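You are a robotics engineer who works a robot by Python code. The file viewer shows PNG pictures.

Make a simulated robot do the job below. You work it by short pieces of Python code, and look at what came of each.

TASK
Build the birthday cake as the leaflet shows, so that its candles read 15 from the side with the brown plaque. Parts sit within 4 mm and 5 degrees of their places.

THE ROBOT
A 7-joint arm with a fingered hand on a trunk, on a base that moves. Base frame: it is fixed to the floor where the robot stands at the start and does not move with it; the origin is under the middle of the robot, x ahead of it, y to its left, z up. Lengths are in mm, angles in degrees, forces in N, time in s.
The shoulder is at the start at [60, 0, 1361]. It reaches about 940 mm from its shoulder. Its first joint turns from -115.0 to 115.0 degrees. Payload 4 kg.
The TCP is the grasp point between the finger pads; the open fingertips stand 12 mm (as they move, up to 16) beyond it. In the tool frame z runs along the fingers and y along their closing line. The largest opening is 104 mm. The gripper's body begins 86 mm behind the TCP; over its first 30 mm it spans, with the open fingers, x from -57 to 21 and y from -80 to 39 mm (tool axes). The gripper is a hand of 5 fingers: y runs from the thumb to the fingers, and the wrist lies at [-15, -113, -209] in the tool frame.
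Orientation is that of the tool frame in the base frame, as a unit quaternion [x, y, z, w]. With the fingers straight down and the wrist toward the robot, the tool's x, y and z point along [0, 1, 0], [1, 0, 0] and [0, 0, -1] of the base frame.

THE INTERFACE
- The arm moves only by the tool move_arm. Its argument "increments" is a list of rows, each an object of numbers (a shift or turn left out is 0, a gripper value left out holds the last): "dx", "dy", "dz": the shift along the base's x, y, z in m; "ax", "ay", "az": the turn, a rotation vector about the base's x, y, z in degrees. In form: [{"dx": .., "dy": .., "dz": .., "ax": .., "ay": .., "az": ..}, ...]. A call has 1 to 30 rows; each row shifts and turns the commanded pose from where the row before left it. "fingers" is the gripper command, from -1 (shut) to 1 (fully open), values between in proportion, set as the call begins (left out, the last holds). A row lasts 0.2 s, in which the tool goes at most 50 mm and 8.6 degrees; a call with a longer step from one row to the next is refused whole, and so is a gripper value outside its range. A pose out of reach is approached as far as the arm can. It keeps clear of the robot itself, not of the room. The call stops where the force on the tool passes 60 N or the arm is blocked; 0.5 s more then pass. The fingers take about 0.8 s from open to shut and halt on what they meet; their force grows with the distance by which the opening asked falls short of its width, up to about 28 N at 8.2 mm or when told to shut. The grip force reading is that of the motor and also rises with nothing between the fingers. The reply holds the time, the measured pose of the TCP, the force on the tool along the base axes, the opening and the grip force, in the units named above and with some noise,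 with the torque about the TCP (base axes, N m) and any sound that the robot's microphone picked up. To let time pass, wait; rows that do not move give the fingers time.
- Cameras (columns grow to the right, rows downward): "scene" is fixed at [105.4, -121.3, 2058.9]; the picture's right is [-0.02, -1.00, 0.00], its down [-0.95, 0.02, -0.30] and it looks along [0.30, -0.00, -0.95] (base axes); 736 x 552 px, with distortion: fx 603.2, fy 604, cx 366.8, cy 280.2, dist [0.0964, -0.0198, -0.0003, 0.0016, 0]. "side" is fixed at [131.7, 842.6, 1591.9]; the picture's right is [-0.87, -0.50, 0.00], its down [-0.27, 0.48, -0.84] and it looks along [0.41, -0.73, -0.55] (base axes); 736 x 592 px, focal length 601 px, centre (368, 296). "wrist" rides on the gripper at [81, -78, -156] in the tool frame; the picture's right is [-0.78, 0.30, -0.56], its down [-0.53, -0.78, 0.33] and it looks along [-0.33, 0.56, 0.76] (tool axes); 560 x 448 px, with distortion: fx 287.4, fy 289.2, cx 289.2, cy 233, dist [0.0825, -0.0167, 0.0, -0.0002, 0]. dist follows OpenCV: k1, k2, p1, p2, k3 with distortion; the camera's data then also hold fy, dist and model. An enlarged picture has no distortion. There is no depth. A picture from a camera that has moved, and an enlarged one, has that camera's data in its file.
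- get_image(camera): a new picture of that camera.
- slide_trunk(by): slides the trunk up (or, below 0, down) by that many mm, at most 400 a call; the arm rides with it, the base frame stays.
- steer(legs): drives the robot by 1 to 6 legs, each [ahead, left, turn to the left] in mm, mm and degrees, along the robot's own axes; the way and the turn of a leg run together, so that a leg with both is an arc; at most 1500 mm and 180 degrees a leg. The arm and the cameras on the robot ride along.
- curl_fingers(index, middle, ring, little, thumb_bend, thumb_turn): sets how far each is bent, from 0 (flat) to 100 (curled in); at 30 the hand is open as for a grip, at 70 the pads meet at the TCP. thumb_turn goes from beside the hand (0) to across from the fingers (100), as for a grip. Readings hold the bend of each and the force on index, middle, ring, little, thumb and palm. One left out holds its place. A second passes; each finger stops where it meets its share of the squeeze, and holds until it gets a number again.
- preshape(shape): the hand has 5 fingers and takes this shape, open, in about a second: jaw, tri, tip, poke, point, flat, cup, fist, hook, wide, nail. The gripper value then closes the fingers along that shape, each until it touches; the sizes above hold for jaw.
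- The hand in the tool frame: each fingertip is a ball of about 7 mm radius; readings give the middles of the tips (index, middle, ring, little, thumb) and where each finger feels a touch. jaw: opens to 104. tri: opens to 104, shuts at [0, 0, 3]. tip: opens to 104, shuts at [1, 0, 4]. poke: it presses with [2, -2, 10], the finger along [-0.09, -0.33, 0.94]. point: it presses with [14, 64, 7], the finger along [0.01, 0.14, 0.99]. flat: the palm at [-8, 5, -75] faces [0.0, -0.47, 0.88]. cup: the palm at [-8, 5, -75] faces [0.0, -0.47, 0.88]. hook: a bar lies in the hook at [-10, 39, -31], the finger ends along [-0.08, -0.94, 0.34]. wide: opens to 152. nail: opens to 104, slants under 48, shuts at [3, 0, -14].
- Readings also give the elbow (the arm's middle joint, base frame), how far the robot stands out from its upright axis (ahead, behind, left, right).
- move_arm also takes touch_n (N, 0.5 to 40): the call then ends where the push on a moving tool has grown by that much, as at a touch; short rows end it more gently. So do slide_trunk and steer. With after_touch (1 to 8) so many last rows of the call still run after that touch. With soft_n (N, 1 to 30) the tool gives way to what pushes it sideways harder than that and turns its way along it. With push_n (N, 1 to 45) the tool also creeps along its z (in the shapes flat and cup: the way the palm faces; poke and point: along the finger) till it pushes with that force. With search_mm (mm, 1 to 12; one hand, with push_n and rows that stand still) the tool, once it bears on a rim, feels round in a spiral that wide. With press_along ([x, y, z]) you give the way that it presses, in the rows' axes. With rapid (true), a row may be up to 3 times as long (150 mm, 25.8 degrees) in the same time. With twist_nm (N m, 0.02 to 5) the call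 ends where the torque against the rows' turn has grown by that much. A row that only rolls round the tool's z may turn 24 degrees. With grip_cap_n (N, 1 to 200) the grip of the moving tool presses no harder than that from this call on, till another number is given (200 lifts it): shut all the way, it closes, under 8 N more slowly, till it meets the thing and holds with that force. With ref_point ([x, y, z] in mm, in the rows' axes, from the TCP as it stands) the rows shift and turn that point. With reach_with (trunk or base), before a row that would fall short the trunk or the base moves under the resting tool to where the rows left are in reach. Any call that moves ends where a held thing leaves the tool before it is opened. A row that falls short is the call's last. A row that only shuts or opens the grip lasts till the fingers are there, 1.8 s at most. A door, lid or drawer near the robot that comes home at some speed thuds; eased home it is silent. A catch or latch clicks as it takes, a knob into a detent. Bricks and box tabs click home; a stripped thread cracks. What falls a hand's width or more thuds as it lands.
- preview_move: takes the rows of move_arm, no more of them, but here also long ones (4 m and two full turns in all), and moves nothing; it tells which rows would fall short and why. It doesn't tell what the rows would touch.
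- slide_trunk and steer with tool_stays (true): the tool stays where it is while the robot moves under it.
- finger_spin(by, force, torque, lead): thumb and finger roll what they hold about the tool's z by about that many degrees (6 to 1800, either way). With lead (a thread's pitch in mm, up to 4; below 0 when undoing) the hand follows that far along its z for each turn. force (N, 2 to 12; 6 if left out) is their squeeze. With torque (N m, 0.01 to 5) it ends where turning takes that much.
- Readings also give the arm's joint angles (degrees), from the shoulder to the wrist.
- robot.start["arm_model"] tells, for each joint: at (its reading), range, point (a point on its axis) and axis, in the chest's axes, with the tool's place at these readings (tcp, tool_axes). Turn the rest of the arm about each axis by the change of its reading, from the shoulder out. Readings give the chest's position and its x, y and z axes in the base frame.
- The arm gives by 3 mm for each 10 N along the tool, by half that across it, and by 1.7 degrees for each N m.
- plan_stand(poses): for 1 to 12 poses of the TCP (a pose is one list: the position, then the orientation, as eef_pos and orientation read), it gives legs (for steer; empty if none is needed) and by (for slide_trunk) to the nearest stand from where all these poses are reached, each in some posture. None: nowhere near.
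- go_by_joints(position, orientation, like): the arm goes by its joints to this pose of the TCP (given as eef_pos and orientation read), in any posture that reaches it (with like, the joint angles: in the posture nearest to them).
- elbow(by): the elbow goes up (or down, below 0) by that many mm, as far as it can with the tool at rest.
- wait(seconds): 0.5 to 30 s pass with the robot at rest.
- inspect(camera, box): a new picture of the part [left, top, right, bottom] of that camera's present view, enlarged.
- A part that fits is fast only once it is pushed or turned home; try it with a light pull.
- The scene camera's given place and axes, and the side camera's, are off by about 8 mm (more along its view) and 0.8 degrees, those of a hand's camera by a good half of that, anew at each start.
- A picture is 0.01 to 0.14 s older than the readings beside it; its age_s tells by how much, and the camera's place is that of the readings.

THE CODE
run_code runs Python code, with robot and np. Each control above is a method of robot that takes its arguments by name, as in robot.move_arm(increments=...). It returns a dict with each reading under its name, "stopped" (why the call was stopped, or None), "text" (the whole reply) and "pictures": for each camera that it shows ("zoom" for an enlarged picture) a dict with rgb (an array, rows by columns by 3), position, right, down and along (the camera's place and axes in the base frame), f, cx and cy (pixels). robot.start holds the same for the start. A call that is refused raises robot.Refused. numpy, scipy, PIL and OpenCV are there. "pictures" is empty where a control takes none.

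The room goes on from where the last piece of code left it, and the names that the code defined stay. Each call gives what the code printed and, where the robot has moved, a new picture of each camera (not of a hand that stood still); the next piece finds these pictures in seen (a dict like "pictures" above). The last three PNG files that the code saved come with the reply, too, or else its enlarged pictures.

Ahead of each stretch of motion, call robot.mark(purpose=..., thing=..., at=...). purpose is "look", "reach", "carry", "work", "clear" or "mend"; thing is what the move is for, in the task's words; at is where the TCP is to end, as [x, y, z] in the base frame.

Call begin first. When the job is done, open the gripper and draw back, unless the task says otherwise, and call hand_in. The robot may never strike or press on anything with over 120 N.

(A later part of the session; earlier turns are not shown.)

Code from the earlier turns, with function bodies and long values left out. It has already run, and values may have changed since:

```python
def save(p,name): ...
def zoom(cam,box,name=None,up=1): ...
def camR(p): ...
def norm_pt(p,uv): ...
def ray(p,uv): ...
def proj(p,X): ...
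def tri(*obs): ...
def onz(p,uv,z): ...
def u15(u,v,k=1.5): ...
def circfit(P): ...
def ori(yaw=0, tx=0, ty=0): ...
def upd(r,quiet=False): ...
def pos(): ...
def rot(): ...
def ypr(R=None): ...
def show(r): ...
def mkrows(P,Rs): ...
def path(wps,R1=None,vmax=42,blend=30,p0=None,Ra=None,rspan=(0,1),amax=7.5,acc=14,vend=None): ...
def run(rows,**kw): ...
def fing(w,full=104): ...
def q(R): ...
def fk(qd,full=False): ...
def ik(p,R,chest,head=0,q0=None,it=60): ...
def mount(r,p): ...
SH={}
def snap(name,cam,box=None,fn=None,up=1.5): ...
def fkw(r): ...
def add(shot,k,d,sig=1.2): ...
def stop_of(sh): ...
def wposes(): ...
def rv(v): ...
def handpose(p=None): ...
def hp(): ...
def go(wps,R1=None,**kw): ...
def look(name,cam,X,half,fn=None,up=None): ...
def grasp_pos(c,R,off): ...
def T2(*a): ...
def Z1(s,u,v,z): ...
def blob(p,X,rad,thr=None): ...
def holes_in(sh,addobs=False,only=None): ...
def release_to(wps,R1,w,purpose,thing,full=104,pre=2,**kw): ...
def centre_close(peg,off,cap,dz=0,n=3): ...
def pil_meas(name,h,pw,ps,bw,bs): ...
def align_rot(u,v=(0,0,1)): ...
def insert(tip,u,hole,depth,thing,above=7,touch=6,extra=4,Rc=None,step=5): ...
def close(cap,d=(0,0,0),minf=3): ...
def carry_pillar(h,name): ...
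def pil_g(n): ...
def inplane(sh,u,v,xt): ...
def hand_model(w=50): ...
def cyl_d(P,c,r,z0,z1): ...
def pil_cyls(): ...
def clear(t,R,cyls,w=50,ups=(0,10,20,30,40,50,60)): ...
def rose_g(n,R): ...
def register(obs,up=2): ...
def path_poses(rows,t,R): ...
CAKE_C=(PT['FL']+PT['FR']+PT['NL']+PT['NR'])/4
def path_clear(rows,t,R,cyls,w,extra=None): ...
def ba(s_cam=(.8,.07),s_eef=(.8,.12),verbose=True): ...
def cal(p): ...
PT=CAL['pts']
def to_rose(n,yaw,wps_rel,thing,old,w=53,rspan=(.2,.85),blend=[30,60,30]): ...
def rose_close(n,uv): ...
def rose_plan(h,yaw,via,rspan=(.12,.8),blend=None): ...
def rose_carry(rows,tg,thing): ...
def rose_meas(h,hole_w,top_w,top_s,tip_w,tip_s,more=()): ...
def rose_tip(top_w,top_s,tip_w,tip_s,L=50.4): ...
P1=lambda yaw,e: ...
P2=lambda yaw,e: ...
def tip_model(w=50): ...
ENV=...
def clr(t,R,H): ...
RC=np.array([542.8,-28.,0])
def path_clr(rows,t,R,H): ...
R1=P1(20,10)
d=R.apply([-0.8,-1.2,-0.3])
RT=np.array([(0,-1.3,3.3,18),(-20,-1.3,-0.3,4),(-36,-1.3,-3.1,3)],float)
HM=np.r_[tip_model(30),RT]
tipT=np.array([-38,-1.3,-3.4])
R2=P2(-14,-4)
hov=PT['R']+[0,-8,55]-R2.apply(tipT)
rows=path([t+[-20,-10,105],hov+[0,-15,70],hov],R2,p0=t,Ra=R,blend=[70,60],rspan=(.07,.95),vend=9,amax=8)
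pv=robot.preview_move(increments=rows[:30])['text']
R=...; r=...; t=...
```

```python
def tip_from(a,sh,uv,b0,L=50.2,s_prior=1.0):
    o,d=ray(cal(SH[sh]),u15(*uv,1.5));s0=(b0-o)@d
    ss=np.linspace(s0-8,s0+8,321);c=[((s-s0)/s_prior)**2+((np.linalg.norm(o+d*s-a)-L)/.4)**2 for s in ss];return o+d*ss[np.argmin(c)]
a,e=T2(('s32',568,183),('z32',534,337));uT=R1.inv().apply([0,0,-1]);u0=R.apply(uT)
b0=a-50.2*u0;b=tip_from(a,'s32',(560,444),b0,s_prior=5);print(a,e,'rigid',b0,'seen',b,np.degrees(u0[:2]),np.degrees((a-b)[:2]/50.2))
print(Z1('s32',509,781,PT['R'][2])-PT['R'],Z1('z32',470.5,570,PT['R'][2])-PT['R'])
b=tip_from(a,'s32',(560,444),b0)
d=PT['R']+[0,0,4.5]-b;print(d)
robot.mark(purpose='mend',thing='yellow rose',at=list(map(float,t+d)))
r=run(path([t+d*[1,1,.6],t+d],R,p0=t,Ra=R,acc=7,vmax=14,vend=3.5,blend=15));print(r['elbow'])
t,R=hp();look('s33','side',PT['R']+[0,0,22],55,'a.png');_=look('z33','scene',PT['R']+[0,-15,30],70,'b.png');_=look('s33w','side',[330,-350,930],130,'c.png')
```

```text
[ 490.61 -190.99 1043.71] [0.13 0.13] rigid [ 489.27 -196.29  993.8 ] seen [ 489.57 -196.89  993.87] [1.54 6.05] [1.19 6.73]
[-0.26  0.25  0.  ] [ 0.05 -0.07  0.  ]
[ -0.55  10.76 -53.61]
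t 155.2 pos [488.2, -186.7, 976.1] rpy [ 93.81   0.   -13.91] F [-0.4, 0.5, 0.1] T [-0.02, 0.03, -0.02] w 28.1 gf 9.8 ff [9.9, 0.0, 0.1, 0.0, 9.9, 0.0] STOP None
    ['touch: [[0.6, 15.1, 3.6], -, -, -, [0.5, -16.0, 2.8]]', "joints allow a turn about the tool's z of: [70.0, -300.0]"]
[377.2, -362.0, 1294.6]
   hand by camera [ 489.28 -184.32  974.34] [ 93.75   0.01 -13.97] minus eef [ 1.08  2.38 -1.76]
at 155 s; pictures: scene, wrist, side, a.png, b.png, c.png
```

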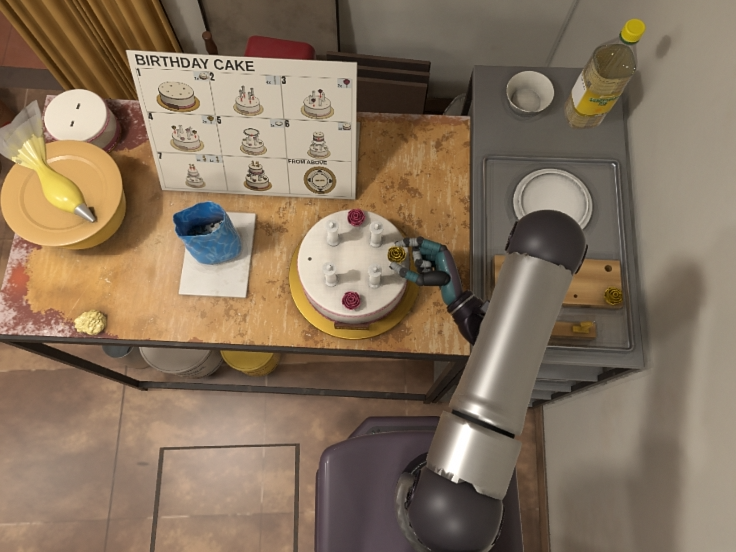

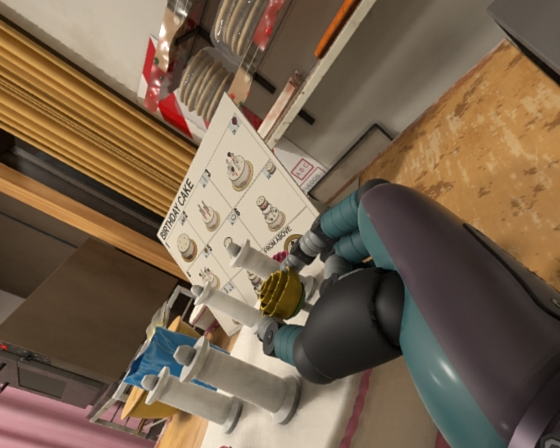

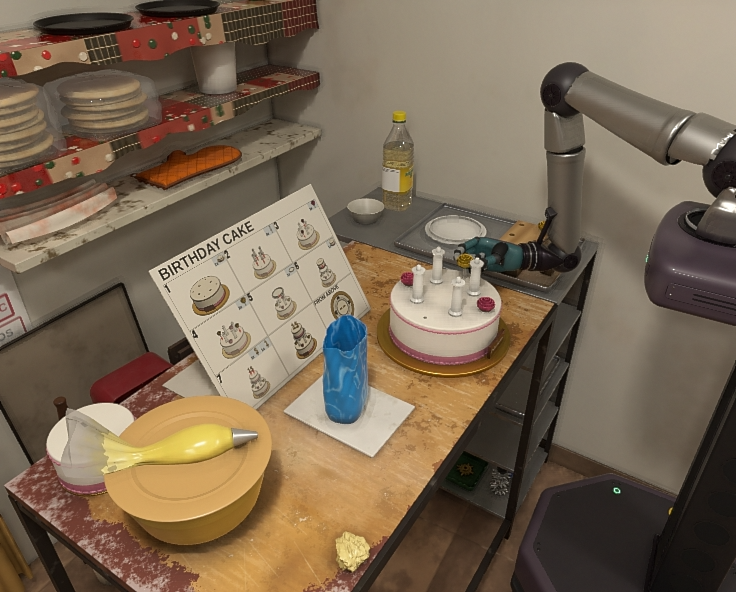

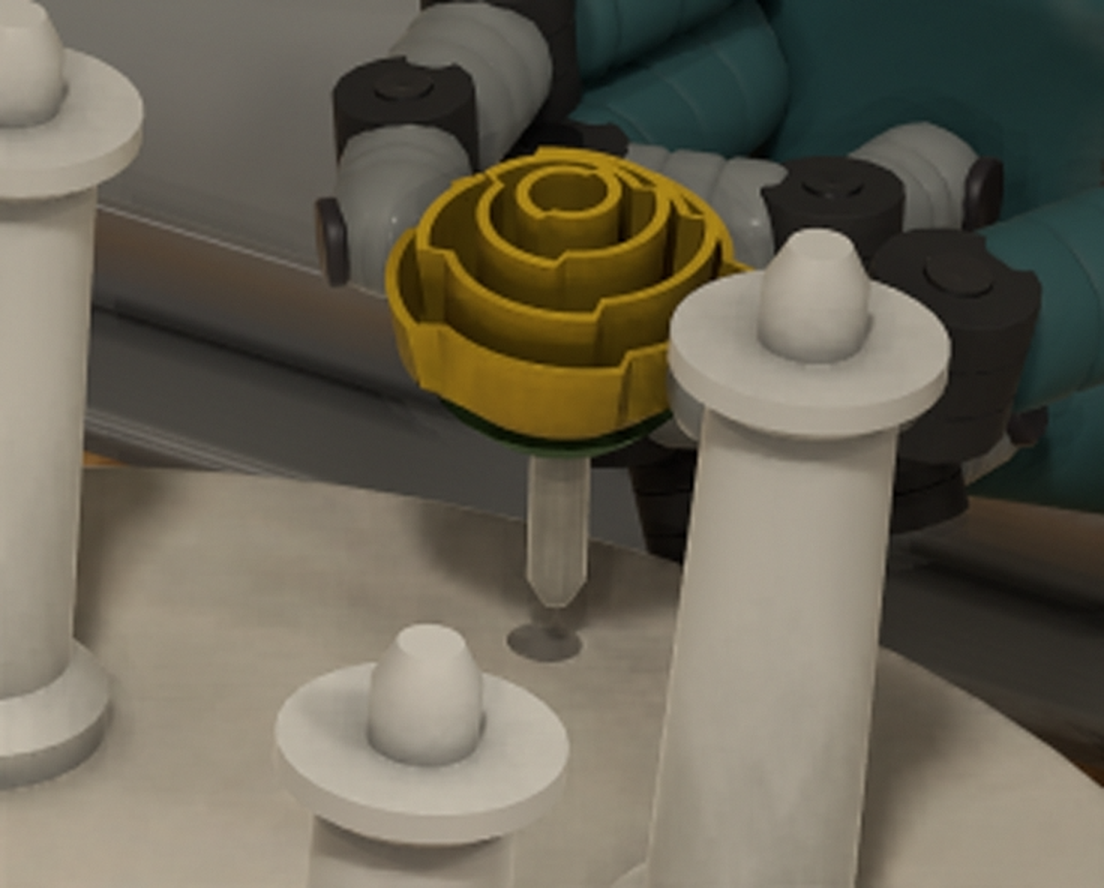

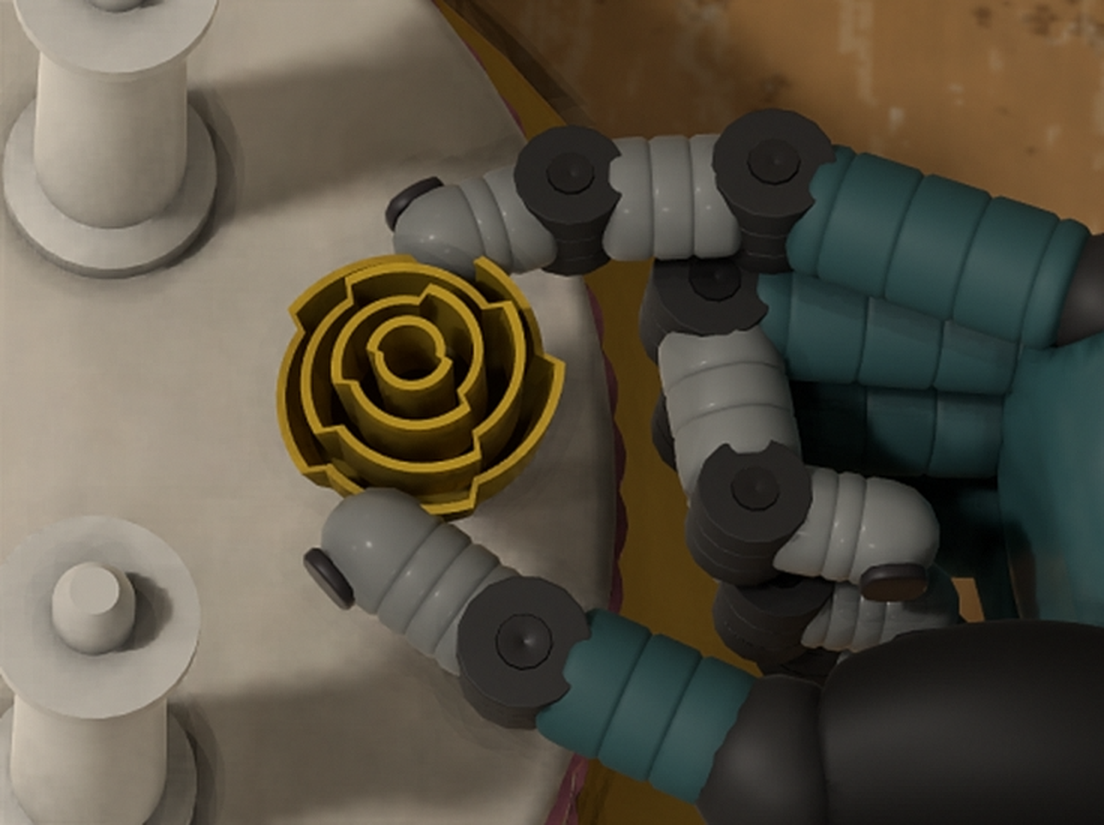

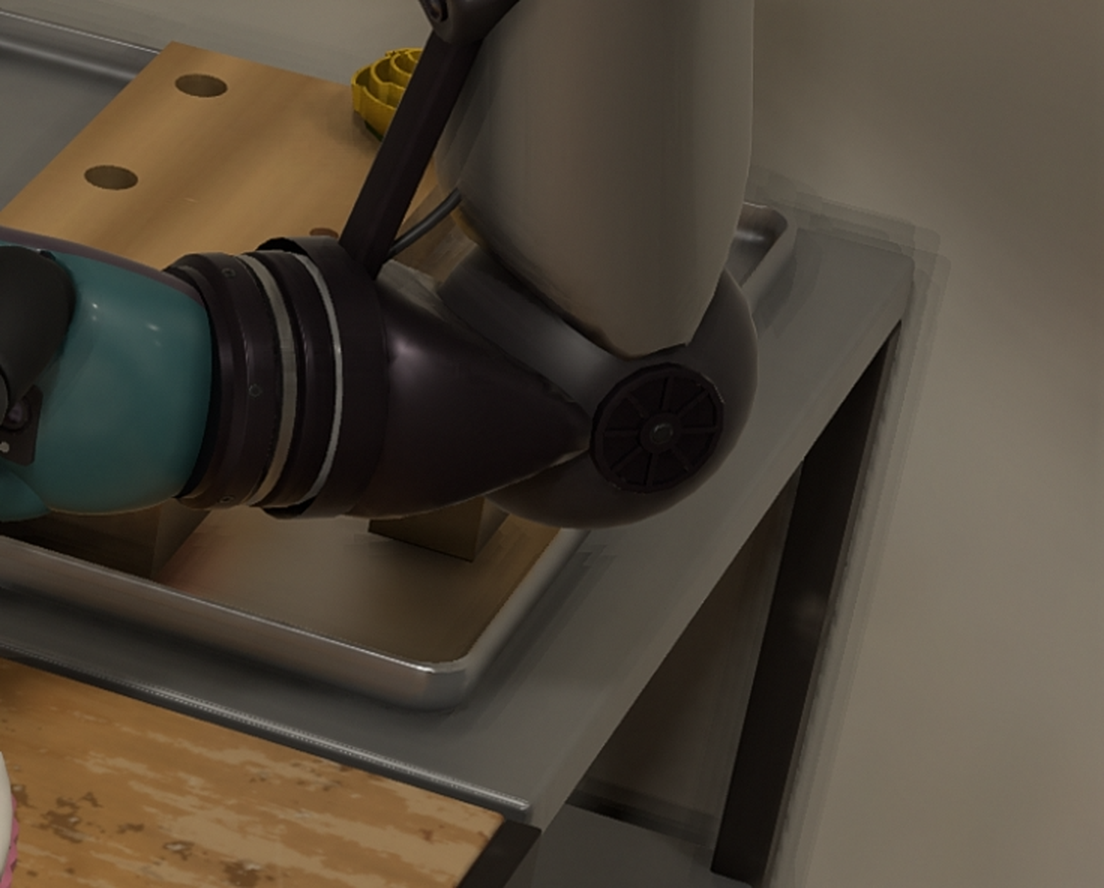

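```python
a2,e=T2(('s33',568,191),('z33',411,351));b2=tip_from(a2,'s33',(554,603),b+(a2-a));u=(a2-b2)/np.linalg.norm(a2-b2)
hs=Z1('s33',544,642,PT['R'][2]);print(a2,e,b2-PT['R'],b2-hs,np.degrees(u[:2]))
h0=(hs+PT['R'])/2
d1=h0+u*2.5-b2;print(d1)
rows=[dict(dx=d1[0]/1000,dy=d1[1]/1000,dz=d1[2]/1000),{}]+[dict(dx=-u[0]*.0025,dy=-u[1]*.0025,dz=-u[2]*.0025)]*3
r=run(rows,touch_n=2)
t,R=hp();look('s34','side',PT['R']+[0,0,22],55,'a.png');_=look('z34','scene',PT['R']+[0,-15,30],70,'b.png')
```

```text
[ 489.09 -180.56  990.66] [0.15 0.15] [-0.87  0.1   4.83] [-0.66  0.04  4.83] [1.15 6.04]
[ 0.82  0.19 -2.34]
t 156.7 pos [491.1, -185.8, 967.4] rpy [ 93.7   -0.01 -14.02] F [-0.4, -0.9, 0.7] T [0.01, 0.0, 0.0] w 25.6 gf 9.8 ff [9.2, 0.0, 0.0, 0.1, 9.3, 0.0] STOP None
    ['touch: [[-0.2, 16.2, 4.0], -, -, -, [1.7, -17.2, 3.2]]', "joints allow a turn about the tool's z of: [70.0, -300.0]"]
   hand by camera [ 490.63 -185.37  965.13] [ 93.75   0.01 -13.99] minus eef [-0.47  0.43 -2.27]
at 157 s; pictures: scene, wrist, side, a.png, b.png
```

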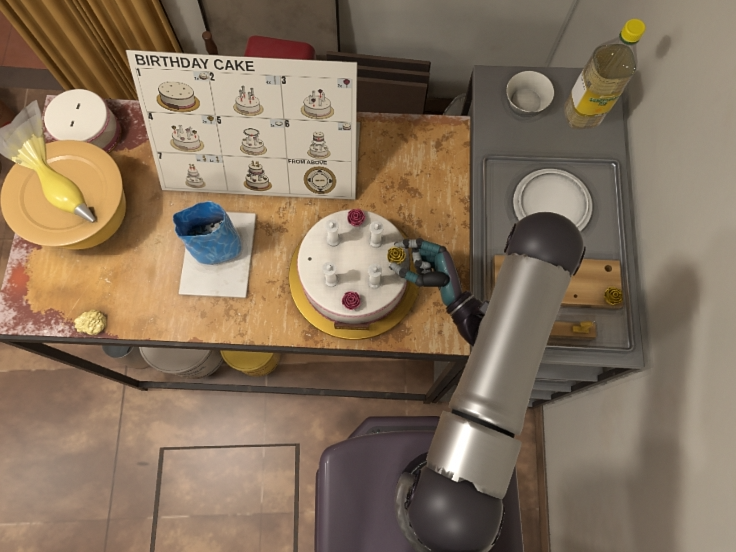

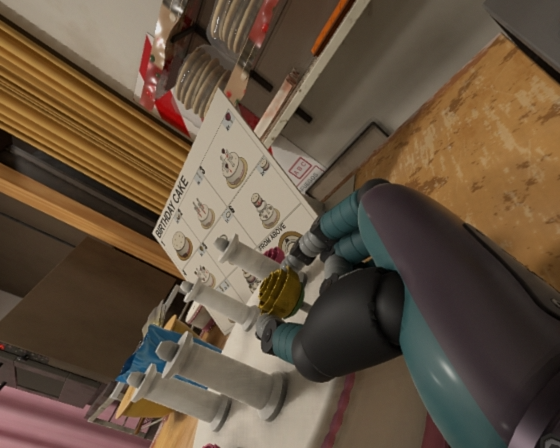

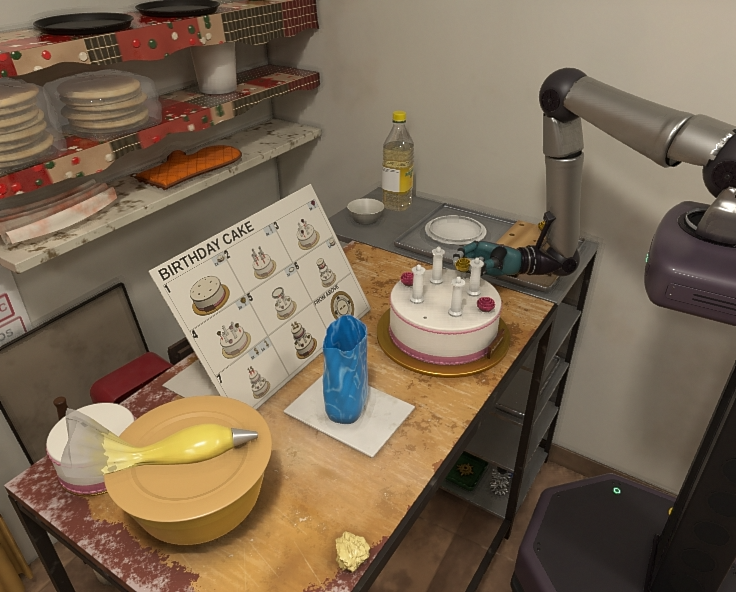

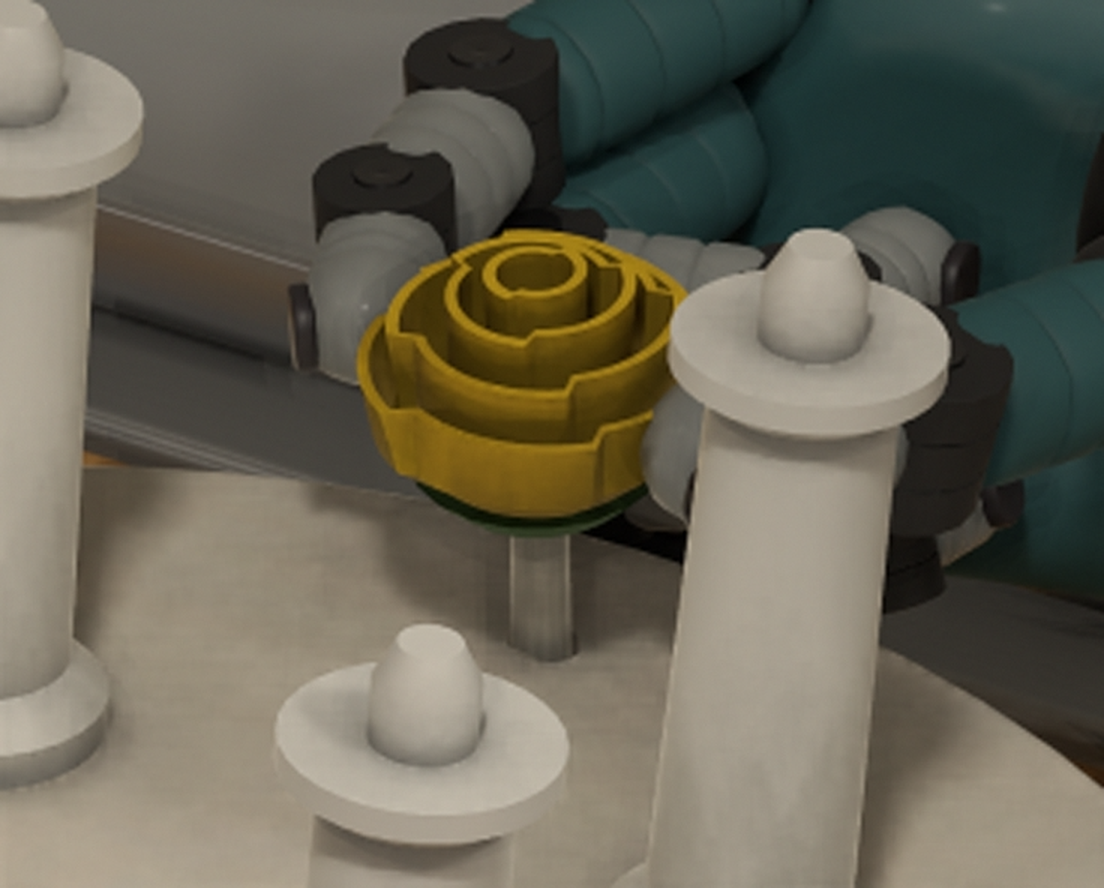

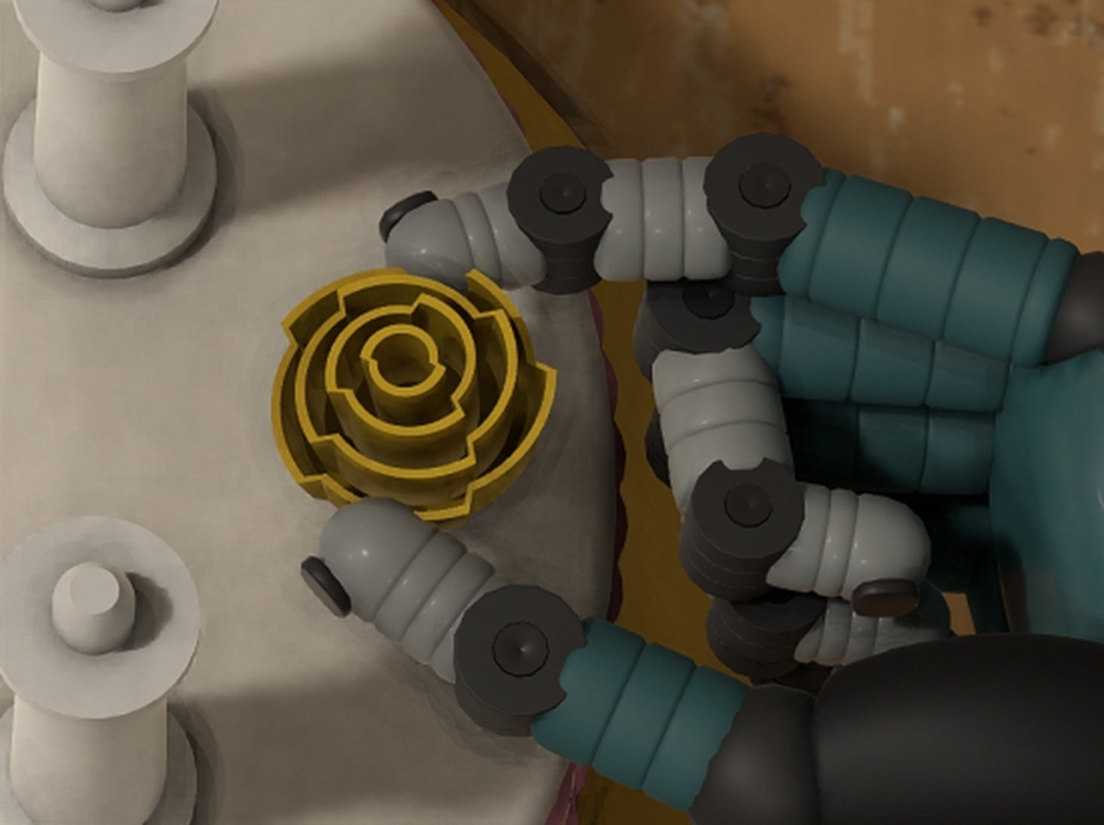

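```python
a3,e=T2(('s34',535,273),('z34',403,360));off=a3-PT['R'];print(off,e)
d=np.array([-off[0]*.8,-off[1]*.7,-12.])
r=run([dict(dx=d[0]/3000,dy=d[1]/3000,dz=-.002)]*3+[dict(dz=-.002)]*3,touch_n=2.5)
t,R=hp();look('s35','side',PT['R']+[0,0,22],55,'a.png');_=look('z35','scene',PT['R']+[0,-15,30],70,'b.png')
```

```text
[ 2.52  5.89 45.1 ] [0.13 0.13]
t 158.4 pos [489.1, -191.2, 954.1] rpy [ 93.81   0.   -13.91] F [1.2, -0.4, 0.2] T [0.03, 0.03, -0.02] w 25.7 gf 9.8 ff [9.3, 0.0, 0.0, 0.0, 9.2, 0.1] STOP None
    ['touch: [[0.4, 16.5, 4.0], -, -, -, [1.3, -16.8, 3.0]]', "joints allow a turn about the tool's z of: [70.0, -300.0]"]
   hand by camera [ 489.09 -191.34  952.4 ] [ 93.73   0.   -14.02] minus eef [-0.01 -0.14 -1.7 ]
at 158 s; pictures: scene, wrist, side, a.png, b.png
```

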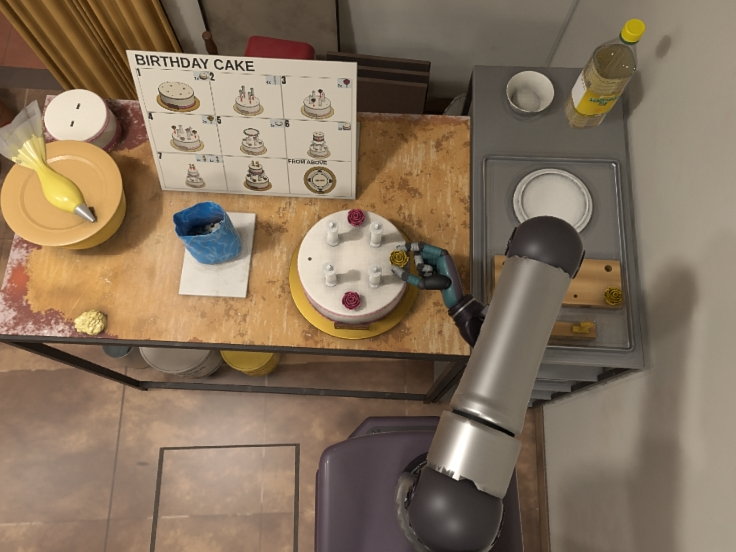

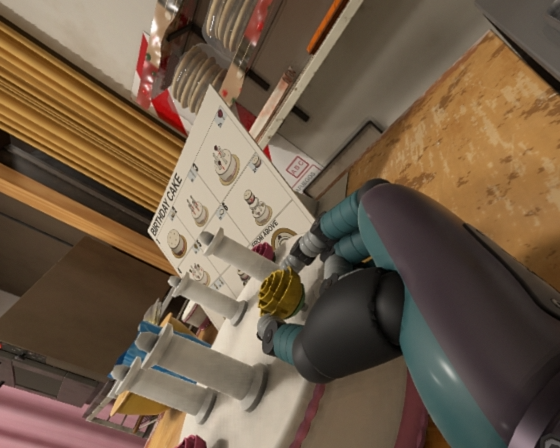

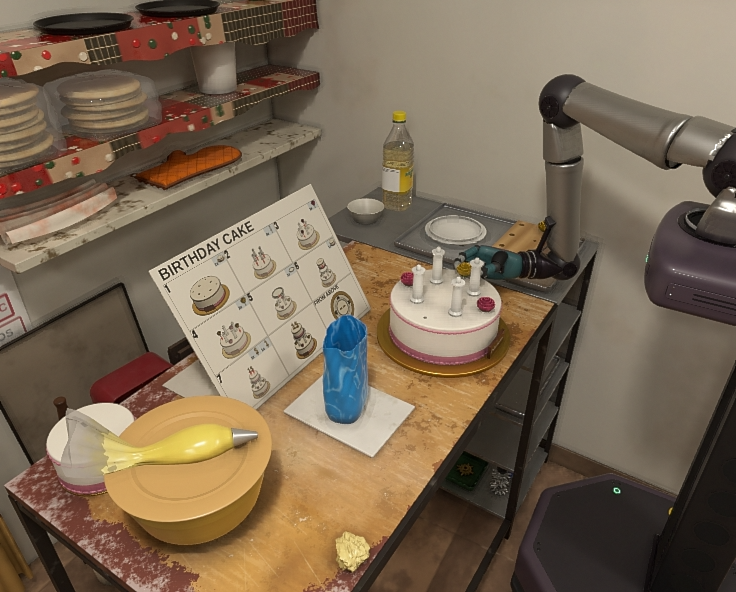

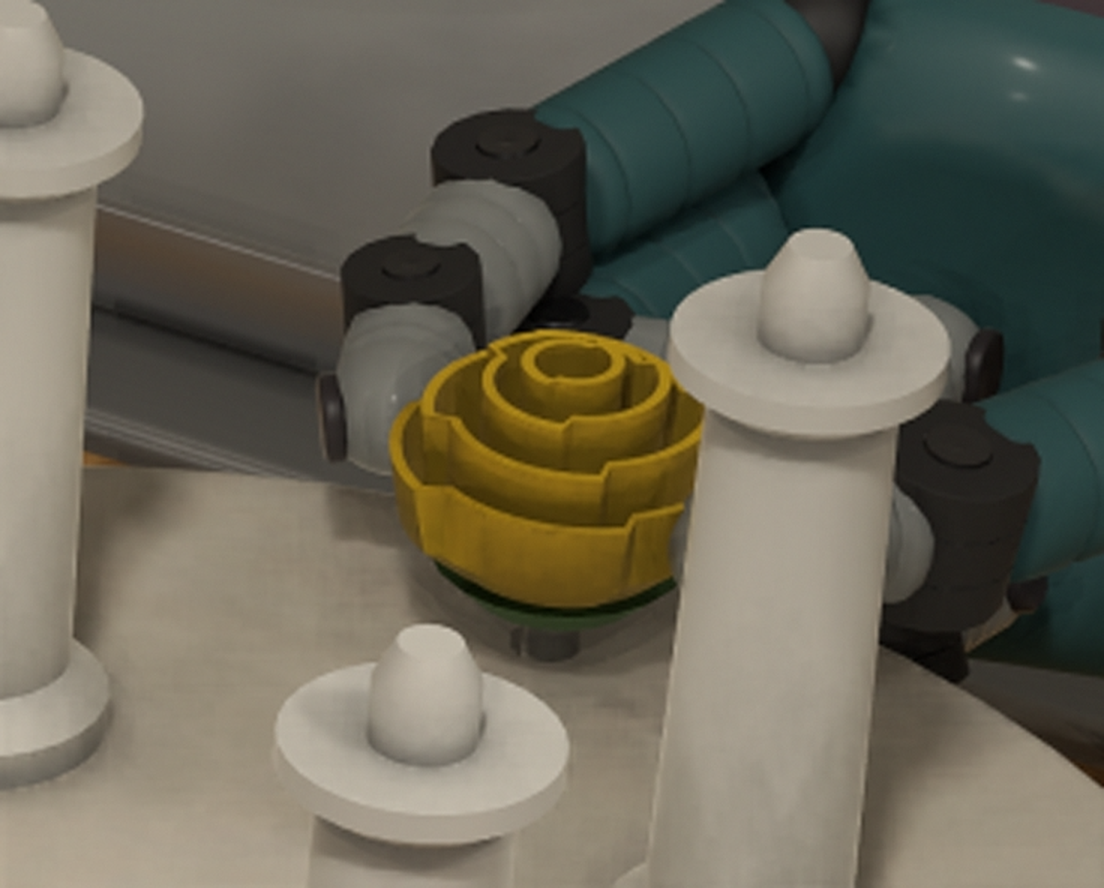

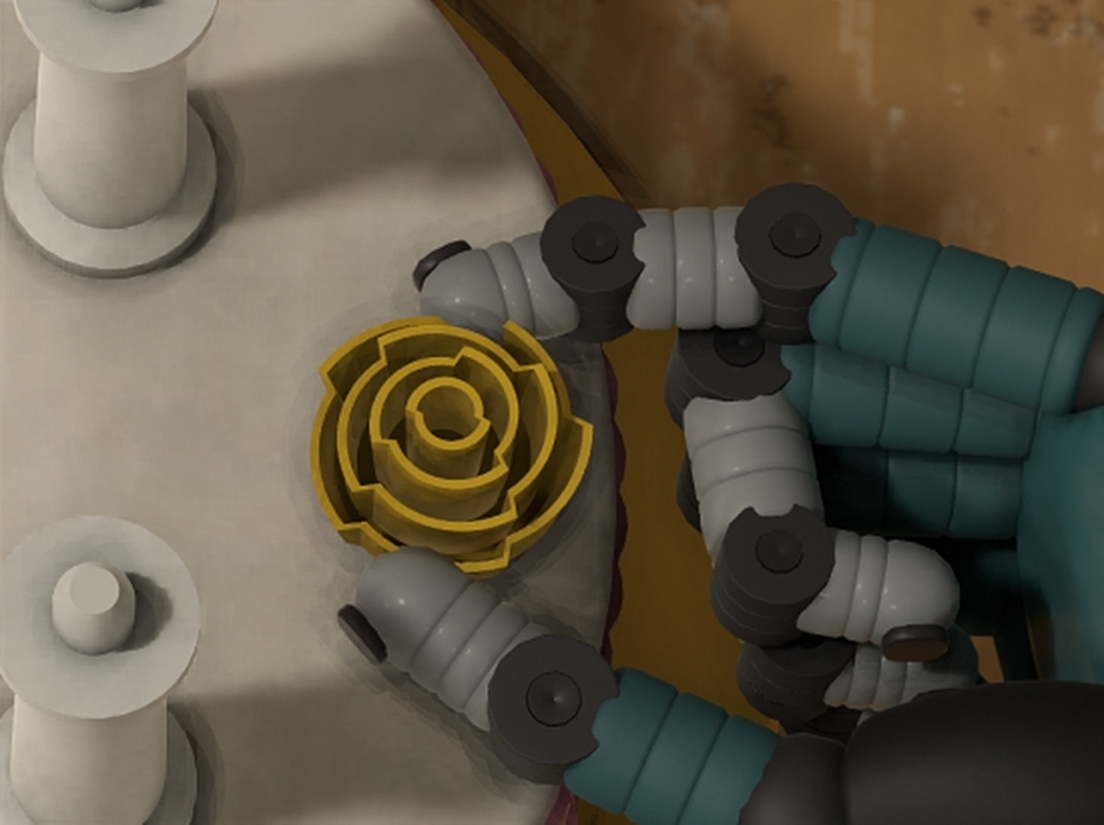

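```python
r=run([dict(dz=-.0015)]*2,touch_n=2.5)
t,R=handpose()
robot.mark(purpose='clear',thing='yellow rose',at=[470,-400,1050])
r=run([{}]*2,fingers=fing(54))
look('s36','side',PT['R']+[0,0,22],55,'a.png')
ENV['roses'].append((PT['R'],18,936,963))
Rr=ori(-12);g=grasp_pos([PT['ro4'][0],PT['ro4'][1],886.],Rr,[-0.3,-0.8,0])
t,R=handpose()
rows=path([t+R.apply([12,0,-32]),(480,-290,1060),g+[10,60,140],g+[0,0,90]],Rr,p0=t,Ra=R,blend=[18,50,40],rspan=(.12,.9),acc=9,vend=10)
cl=path_clr(rows,t,R,tip_model(54));pv=robot.preview_move(increments=rows)['text'];print(len(rows),cl,pv.split('\n')[0])
```

```text
t 159.2 pos [488.4, -189.6, 951.0] rpy [ 93.81   0.   -13.91] F [-0.1, 1.7, 0.0] T [0.03, 0.03, 0.0] w 25.5 gf 10.3 ff [9.2, 0.0, 0.1, 0.0, 9.2, 0.1] STOP None
    ['touch: [[0.5, 15.6, 3.6], -, -, -, [1.0, -17.2, 2.8]]', "joints allow a turn about the tool's z of: [70.0, -300.0]"]
t 161.0 pos [488.4, -189.8, 950.9] rpy [ 93.7   -0.01 -14.02] F [0.4, -0.5, -0.4] T [0.0, -0.03, 0.02] w 54.7 gf 0.2 ff [0.0, 0.1, 0.0, 0.0, 0.1, 0.0] STOP None
    ['mean force: [0.32, -0.09, -0.18]', "joints allow a turn about the tool's z of: [70.0, -300.0]"]
21 {'pil': 22, 'cake': 0, 'board': 49, 'table': 34, 'marble': 280, 'bag': 321, 'roses': 8, 'rack': 16} every row is in reach
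at 161 s; pictures: scene, wrist, side, a.png
```

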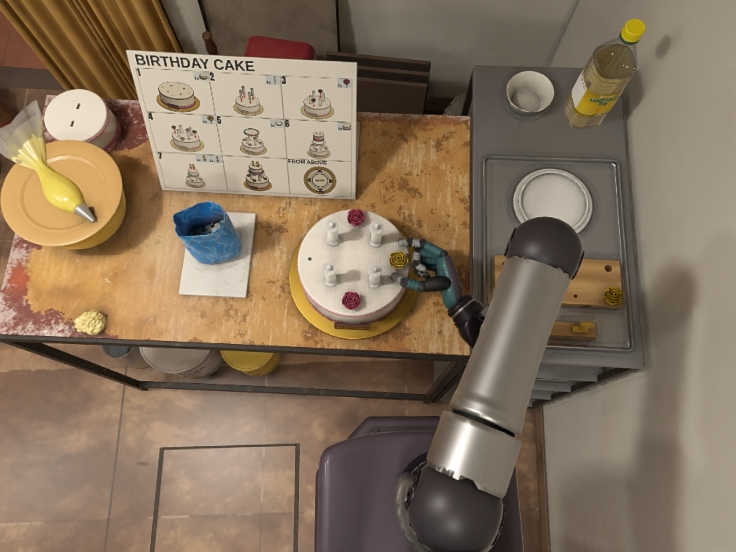

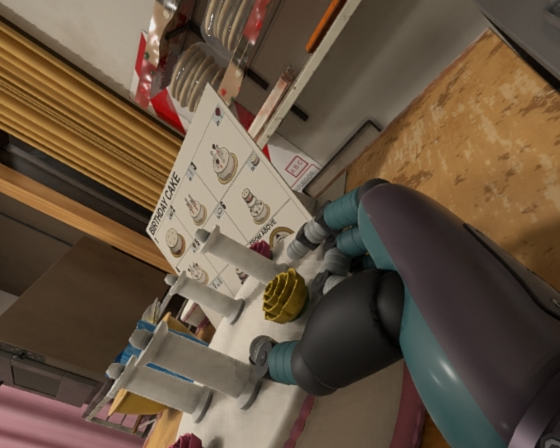

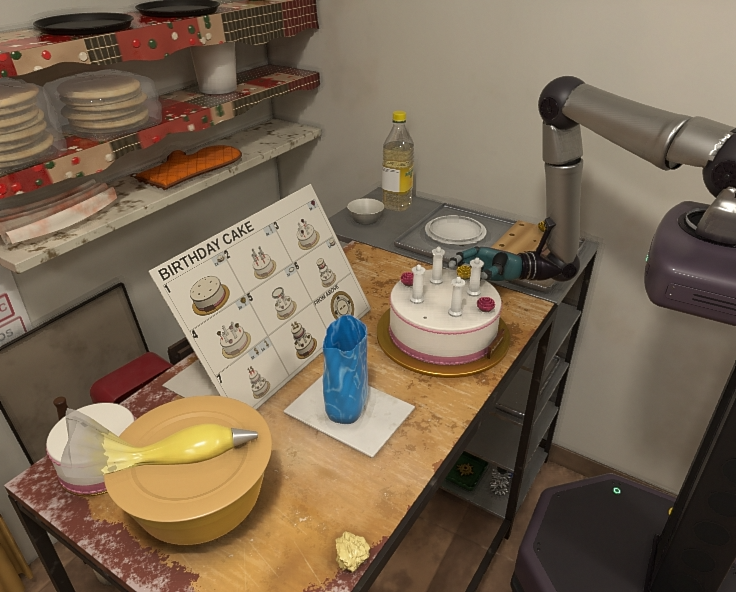

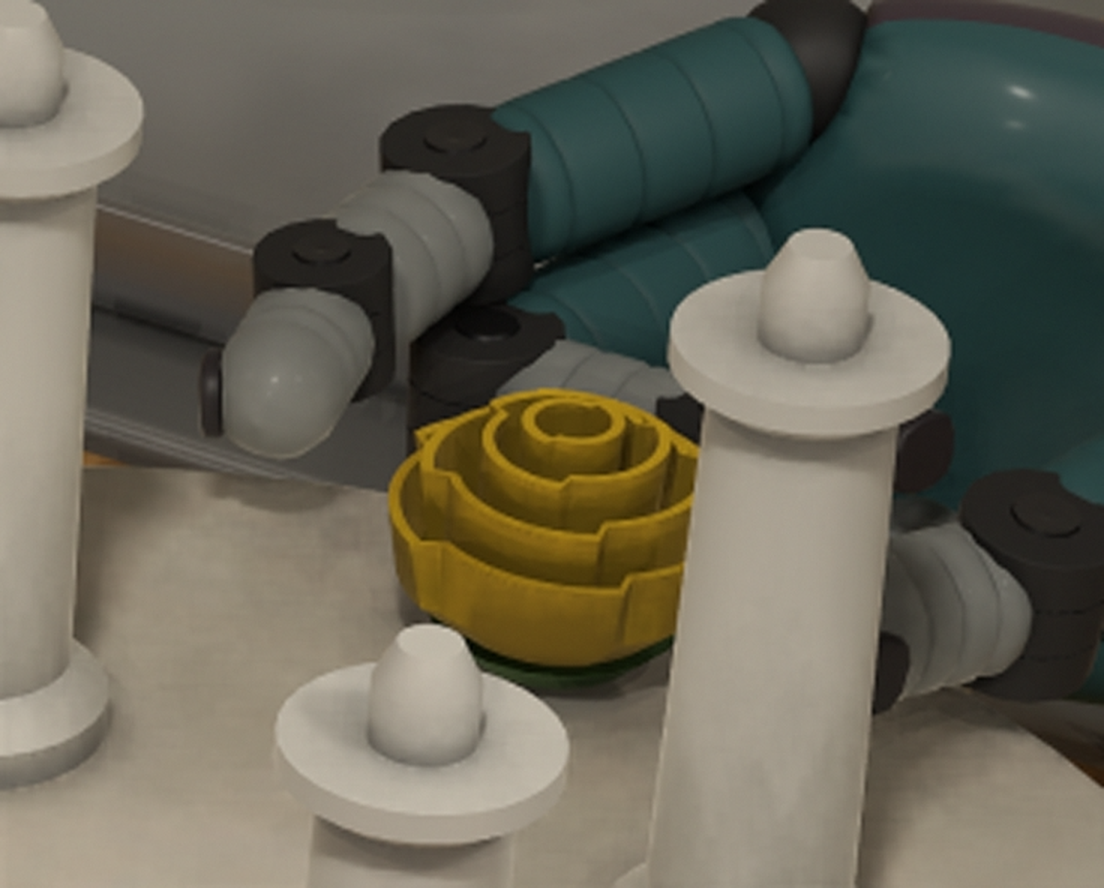

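```python
rows=path([t+R.apply([30,0,-20]),(482,-250,1075),g+[10,70,150],g+[0,0,90]],Rr,p0=t,Ra=R,blend=[18,50,40],rspan=(.12,.9),acc=9,vend=10)
cl=path_clr(rows,t,R,tip_model(54));pv=robot.preview_move(increments=rows)['text'];print(len(rows),cl,pv.split('\n')[0])
if pv.startswith('every') and cl['rack']>20 and cl['roses']>5:
    robot.mark(purpose='reach',thing='yellow rose',at=list(map(float,g)))
    r=run(rows)
    r=upd(robot.preshape(shape='tri'));print(r['joint angles'],r['elbow'])
    r=go([g+[0,0,3]],Rr,fingers=fing(52),acc=8,vend=5)
    t,R=hp();print(R.inv().apply(PT['ro4']-t))
    look('wg','wrist',g,50,'a.png');look('z37','scene',CAKE_C+[0,0,30],150,'b.png');_=look('s37','side',CAKE_C+[0,0,30],140,'c.png')
```

```text
21 {'pil': 22, 'cake': 0, 'board': 50, 'table': 35, 'marble': 280, 'bag': 320, 'roses': 7, 'rack': 32} every row is in reach
t 165.7 pos [433.1, -612.7, 977.5] rpy [  0.27  -0.22 -12.18] F [-0.6, 0.4, -0.1] T [0.01, 0.02, 0.01] w 54.7 gf 0.0 ff [0.1, 0.0, 0.0, 0.0, 0.1, 0.0] STOP None
    ["joints allow a turn about the tool's z of: [210.0, -310.0]"]
t 166.6 pos [433.1, -612.9, 977.5] rpy [  0.27  -0.22 -12.34] F [1.4, 1.1, -1.0] T [0.02, 0.0, 0.0] w 102.1 gf 0.1 ff [0.0, 0.0, 0.0, 0.1, 0.1, 0.1] STOP None
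[26.1, 56.2, -39.9, 98.6, -79.2, -49.7, 65.0] [319.5, -358.3, 1434.0]
t 169.0 pos [432.1, -611.4, 889.1] rpy [ -0.31  -0.19 -11.77] F [0.0, 0.0, -0.5] T [0.01, 0.0, -0.04] w 51.4 gf 0.0 ff [0.0, 0.1, 0.0, 0.1, 0.0, 0.0] STOP None
    ["joints allow a turn about the tool's z of: [220.0, -310.0]"]
   hand by camera [ 432.3  -609.98  888.86] [ -0.16  -0.18 -11.7 ] minus eef [ 0.2   1.42 -0.24]
[-2.15 -0.6  -6.73]
at 169 s; pictures: scene, wrist, side, a.png, b.png, c.png
```

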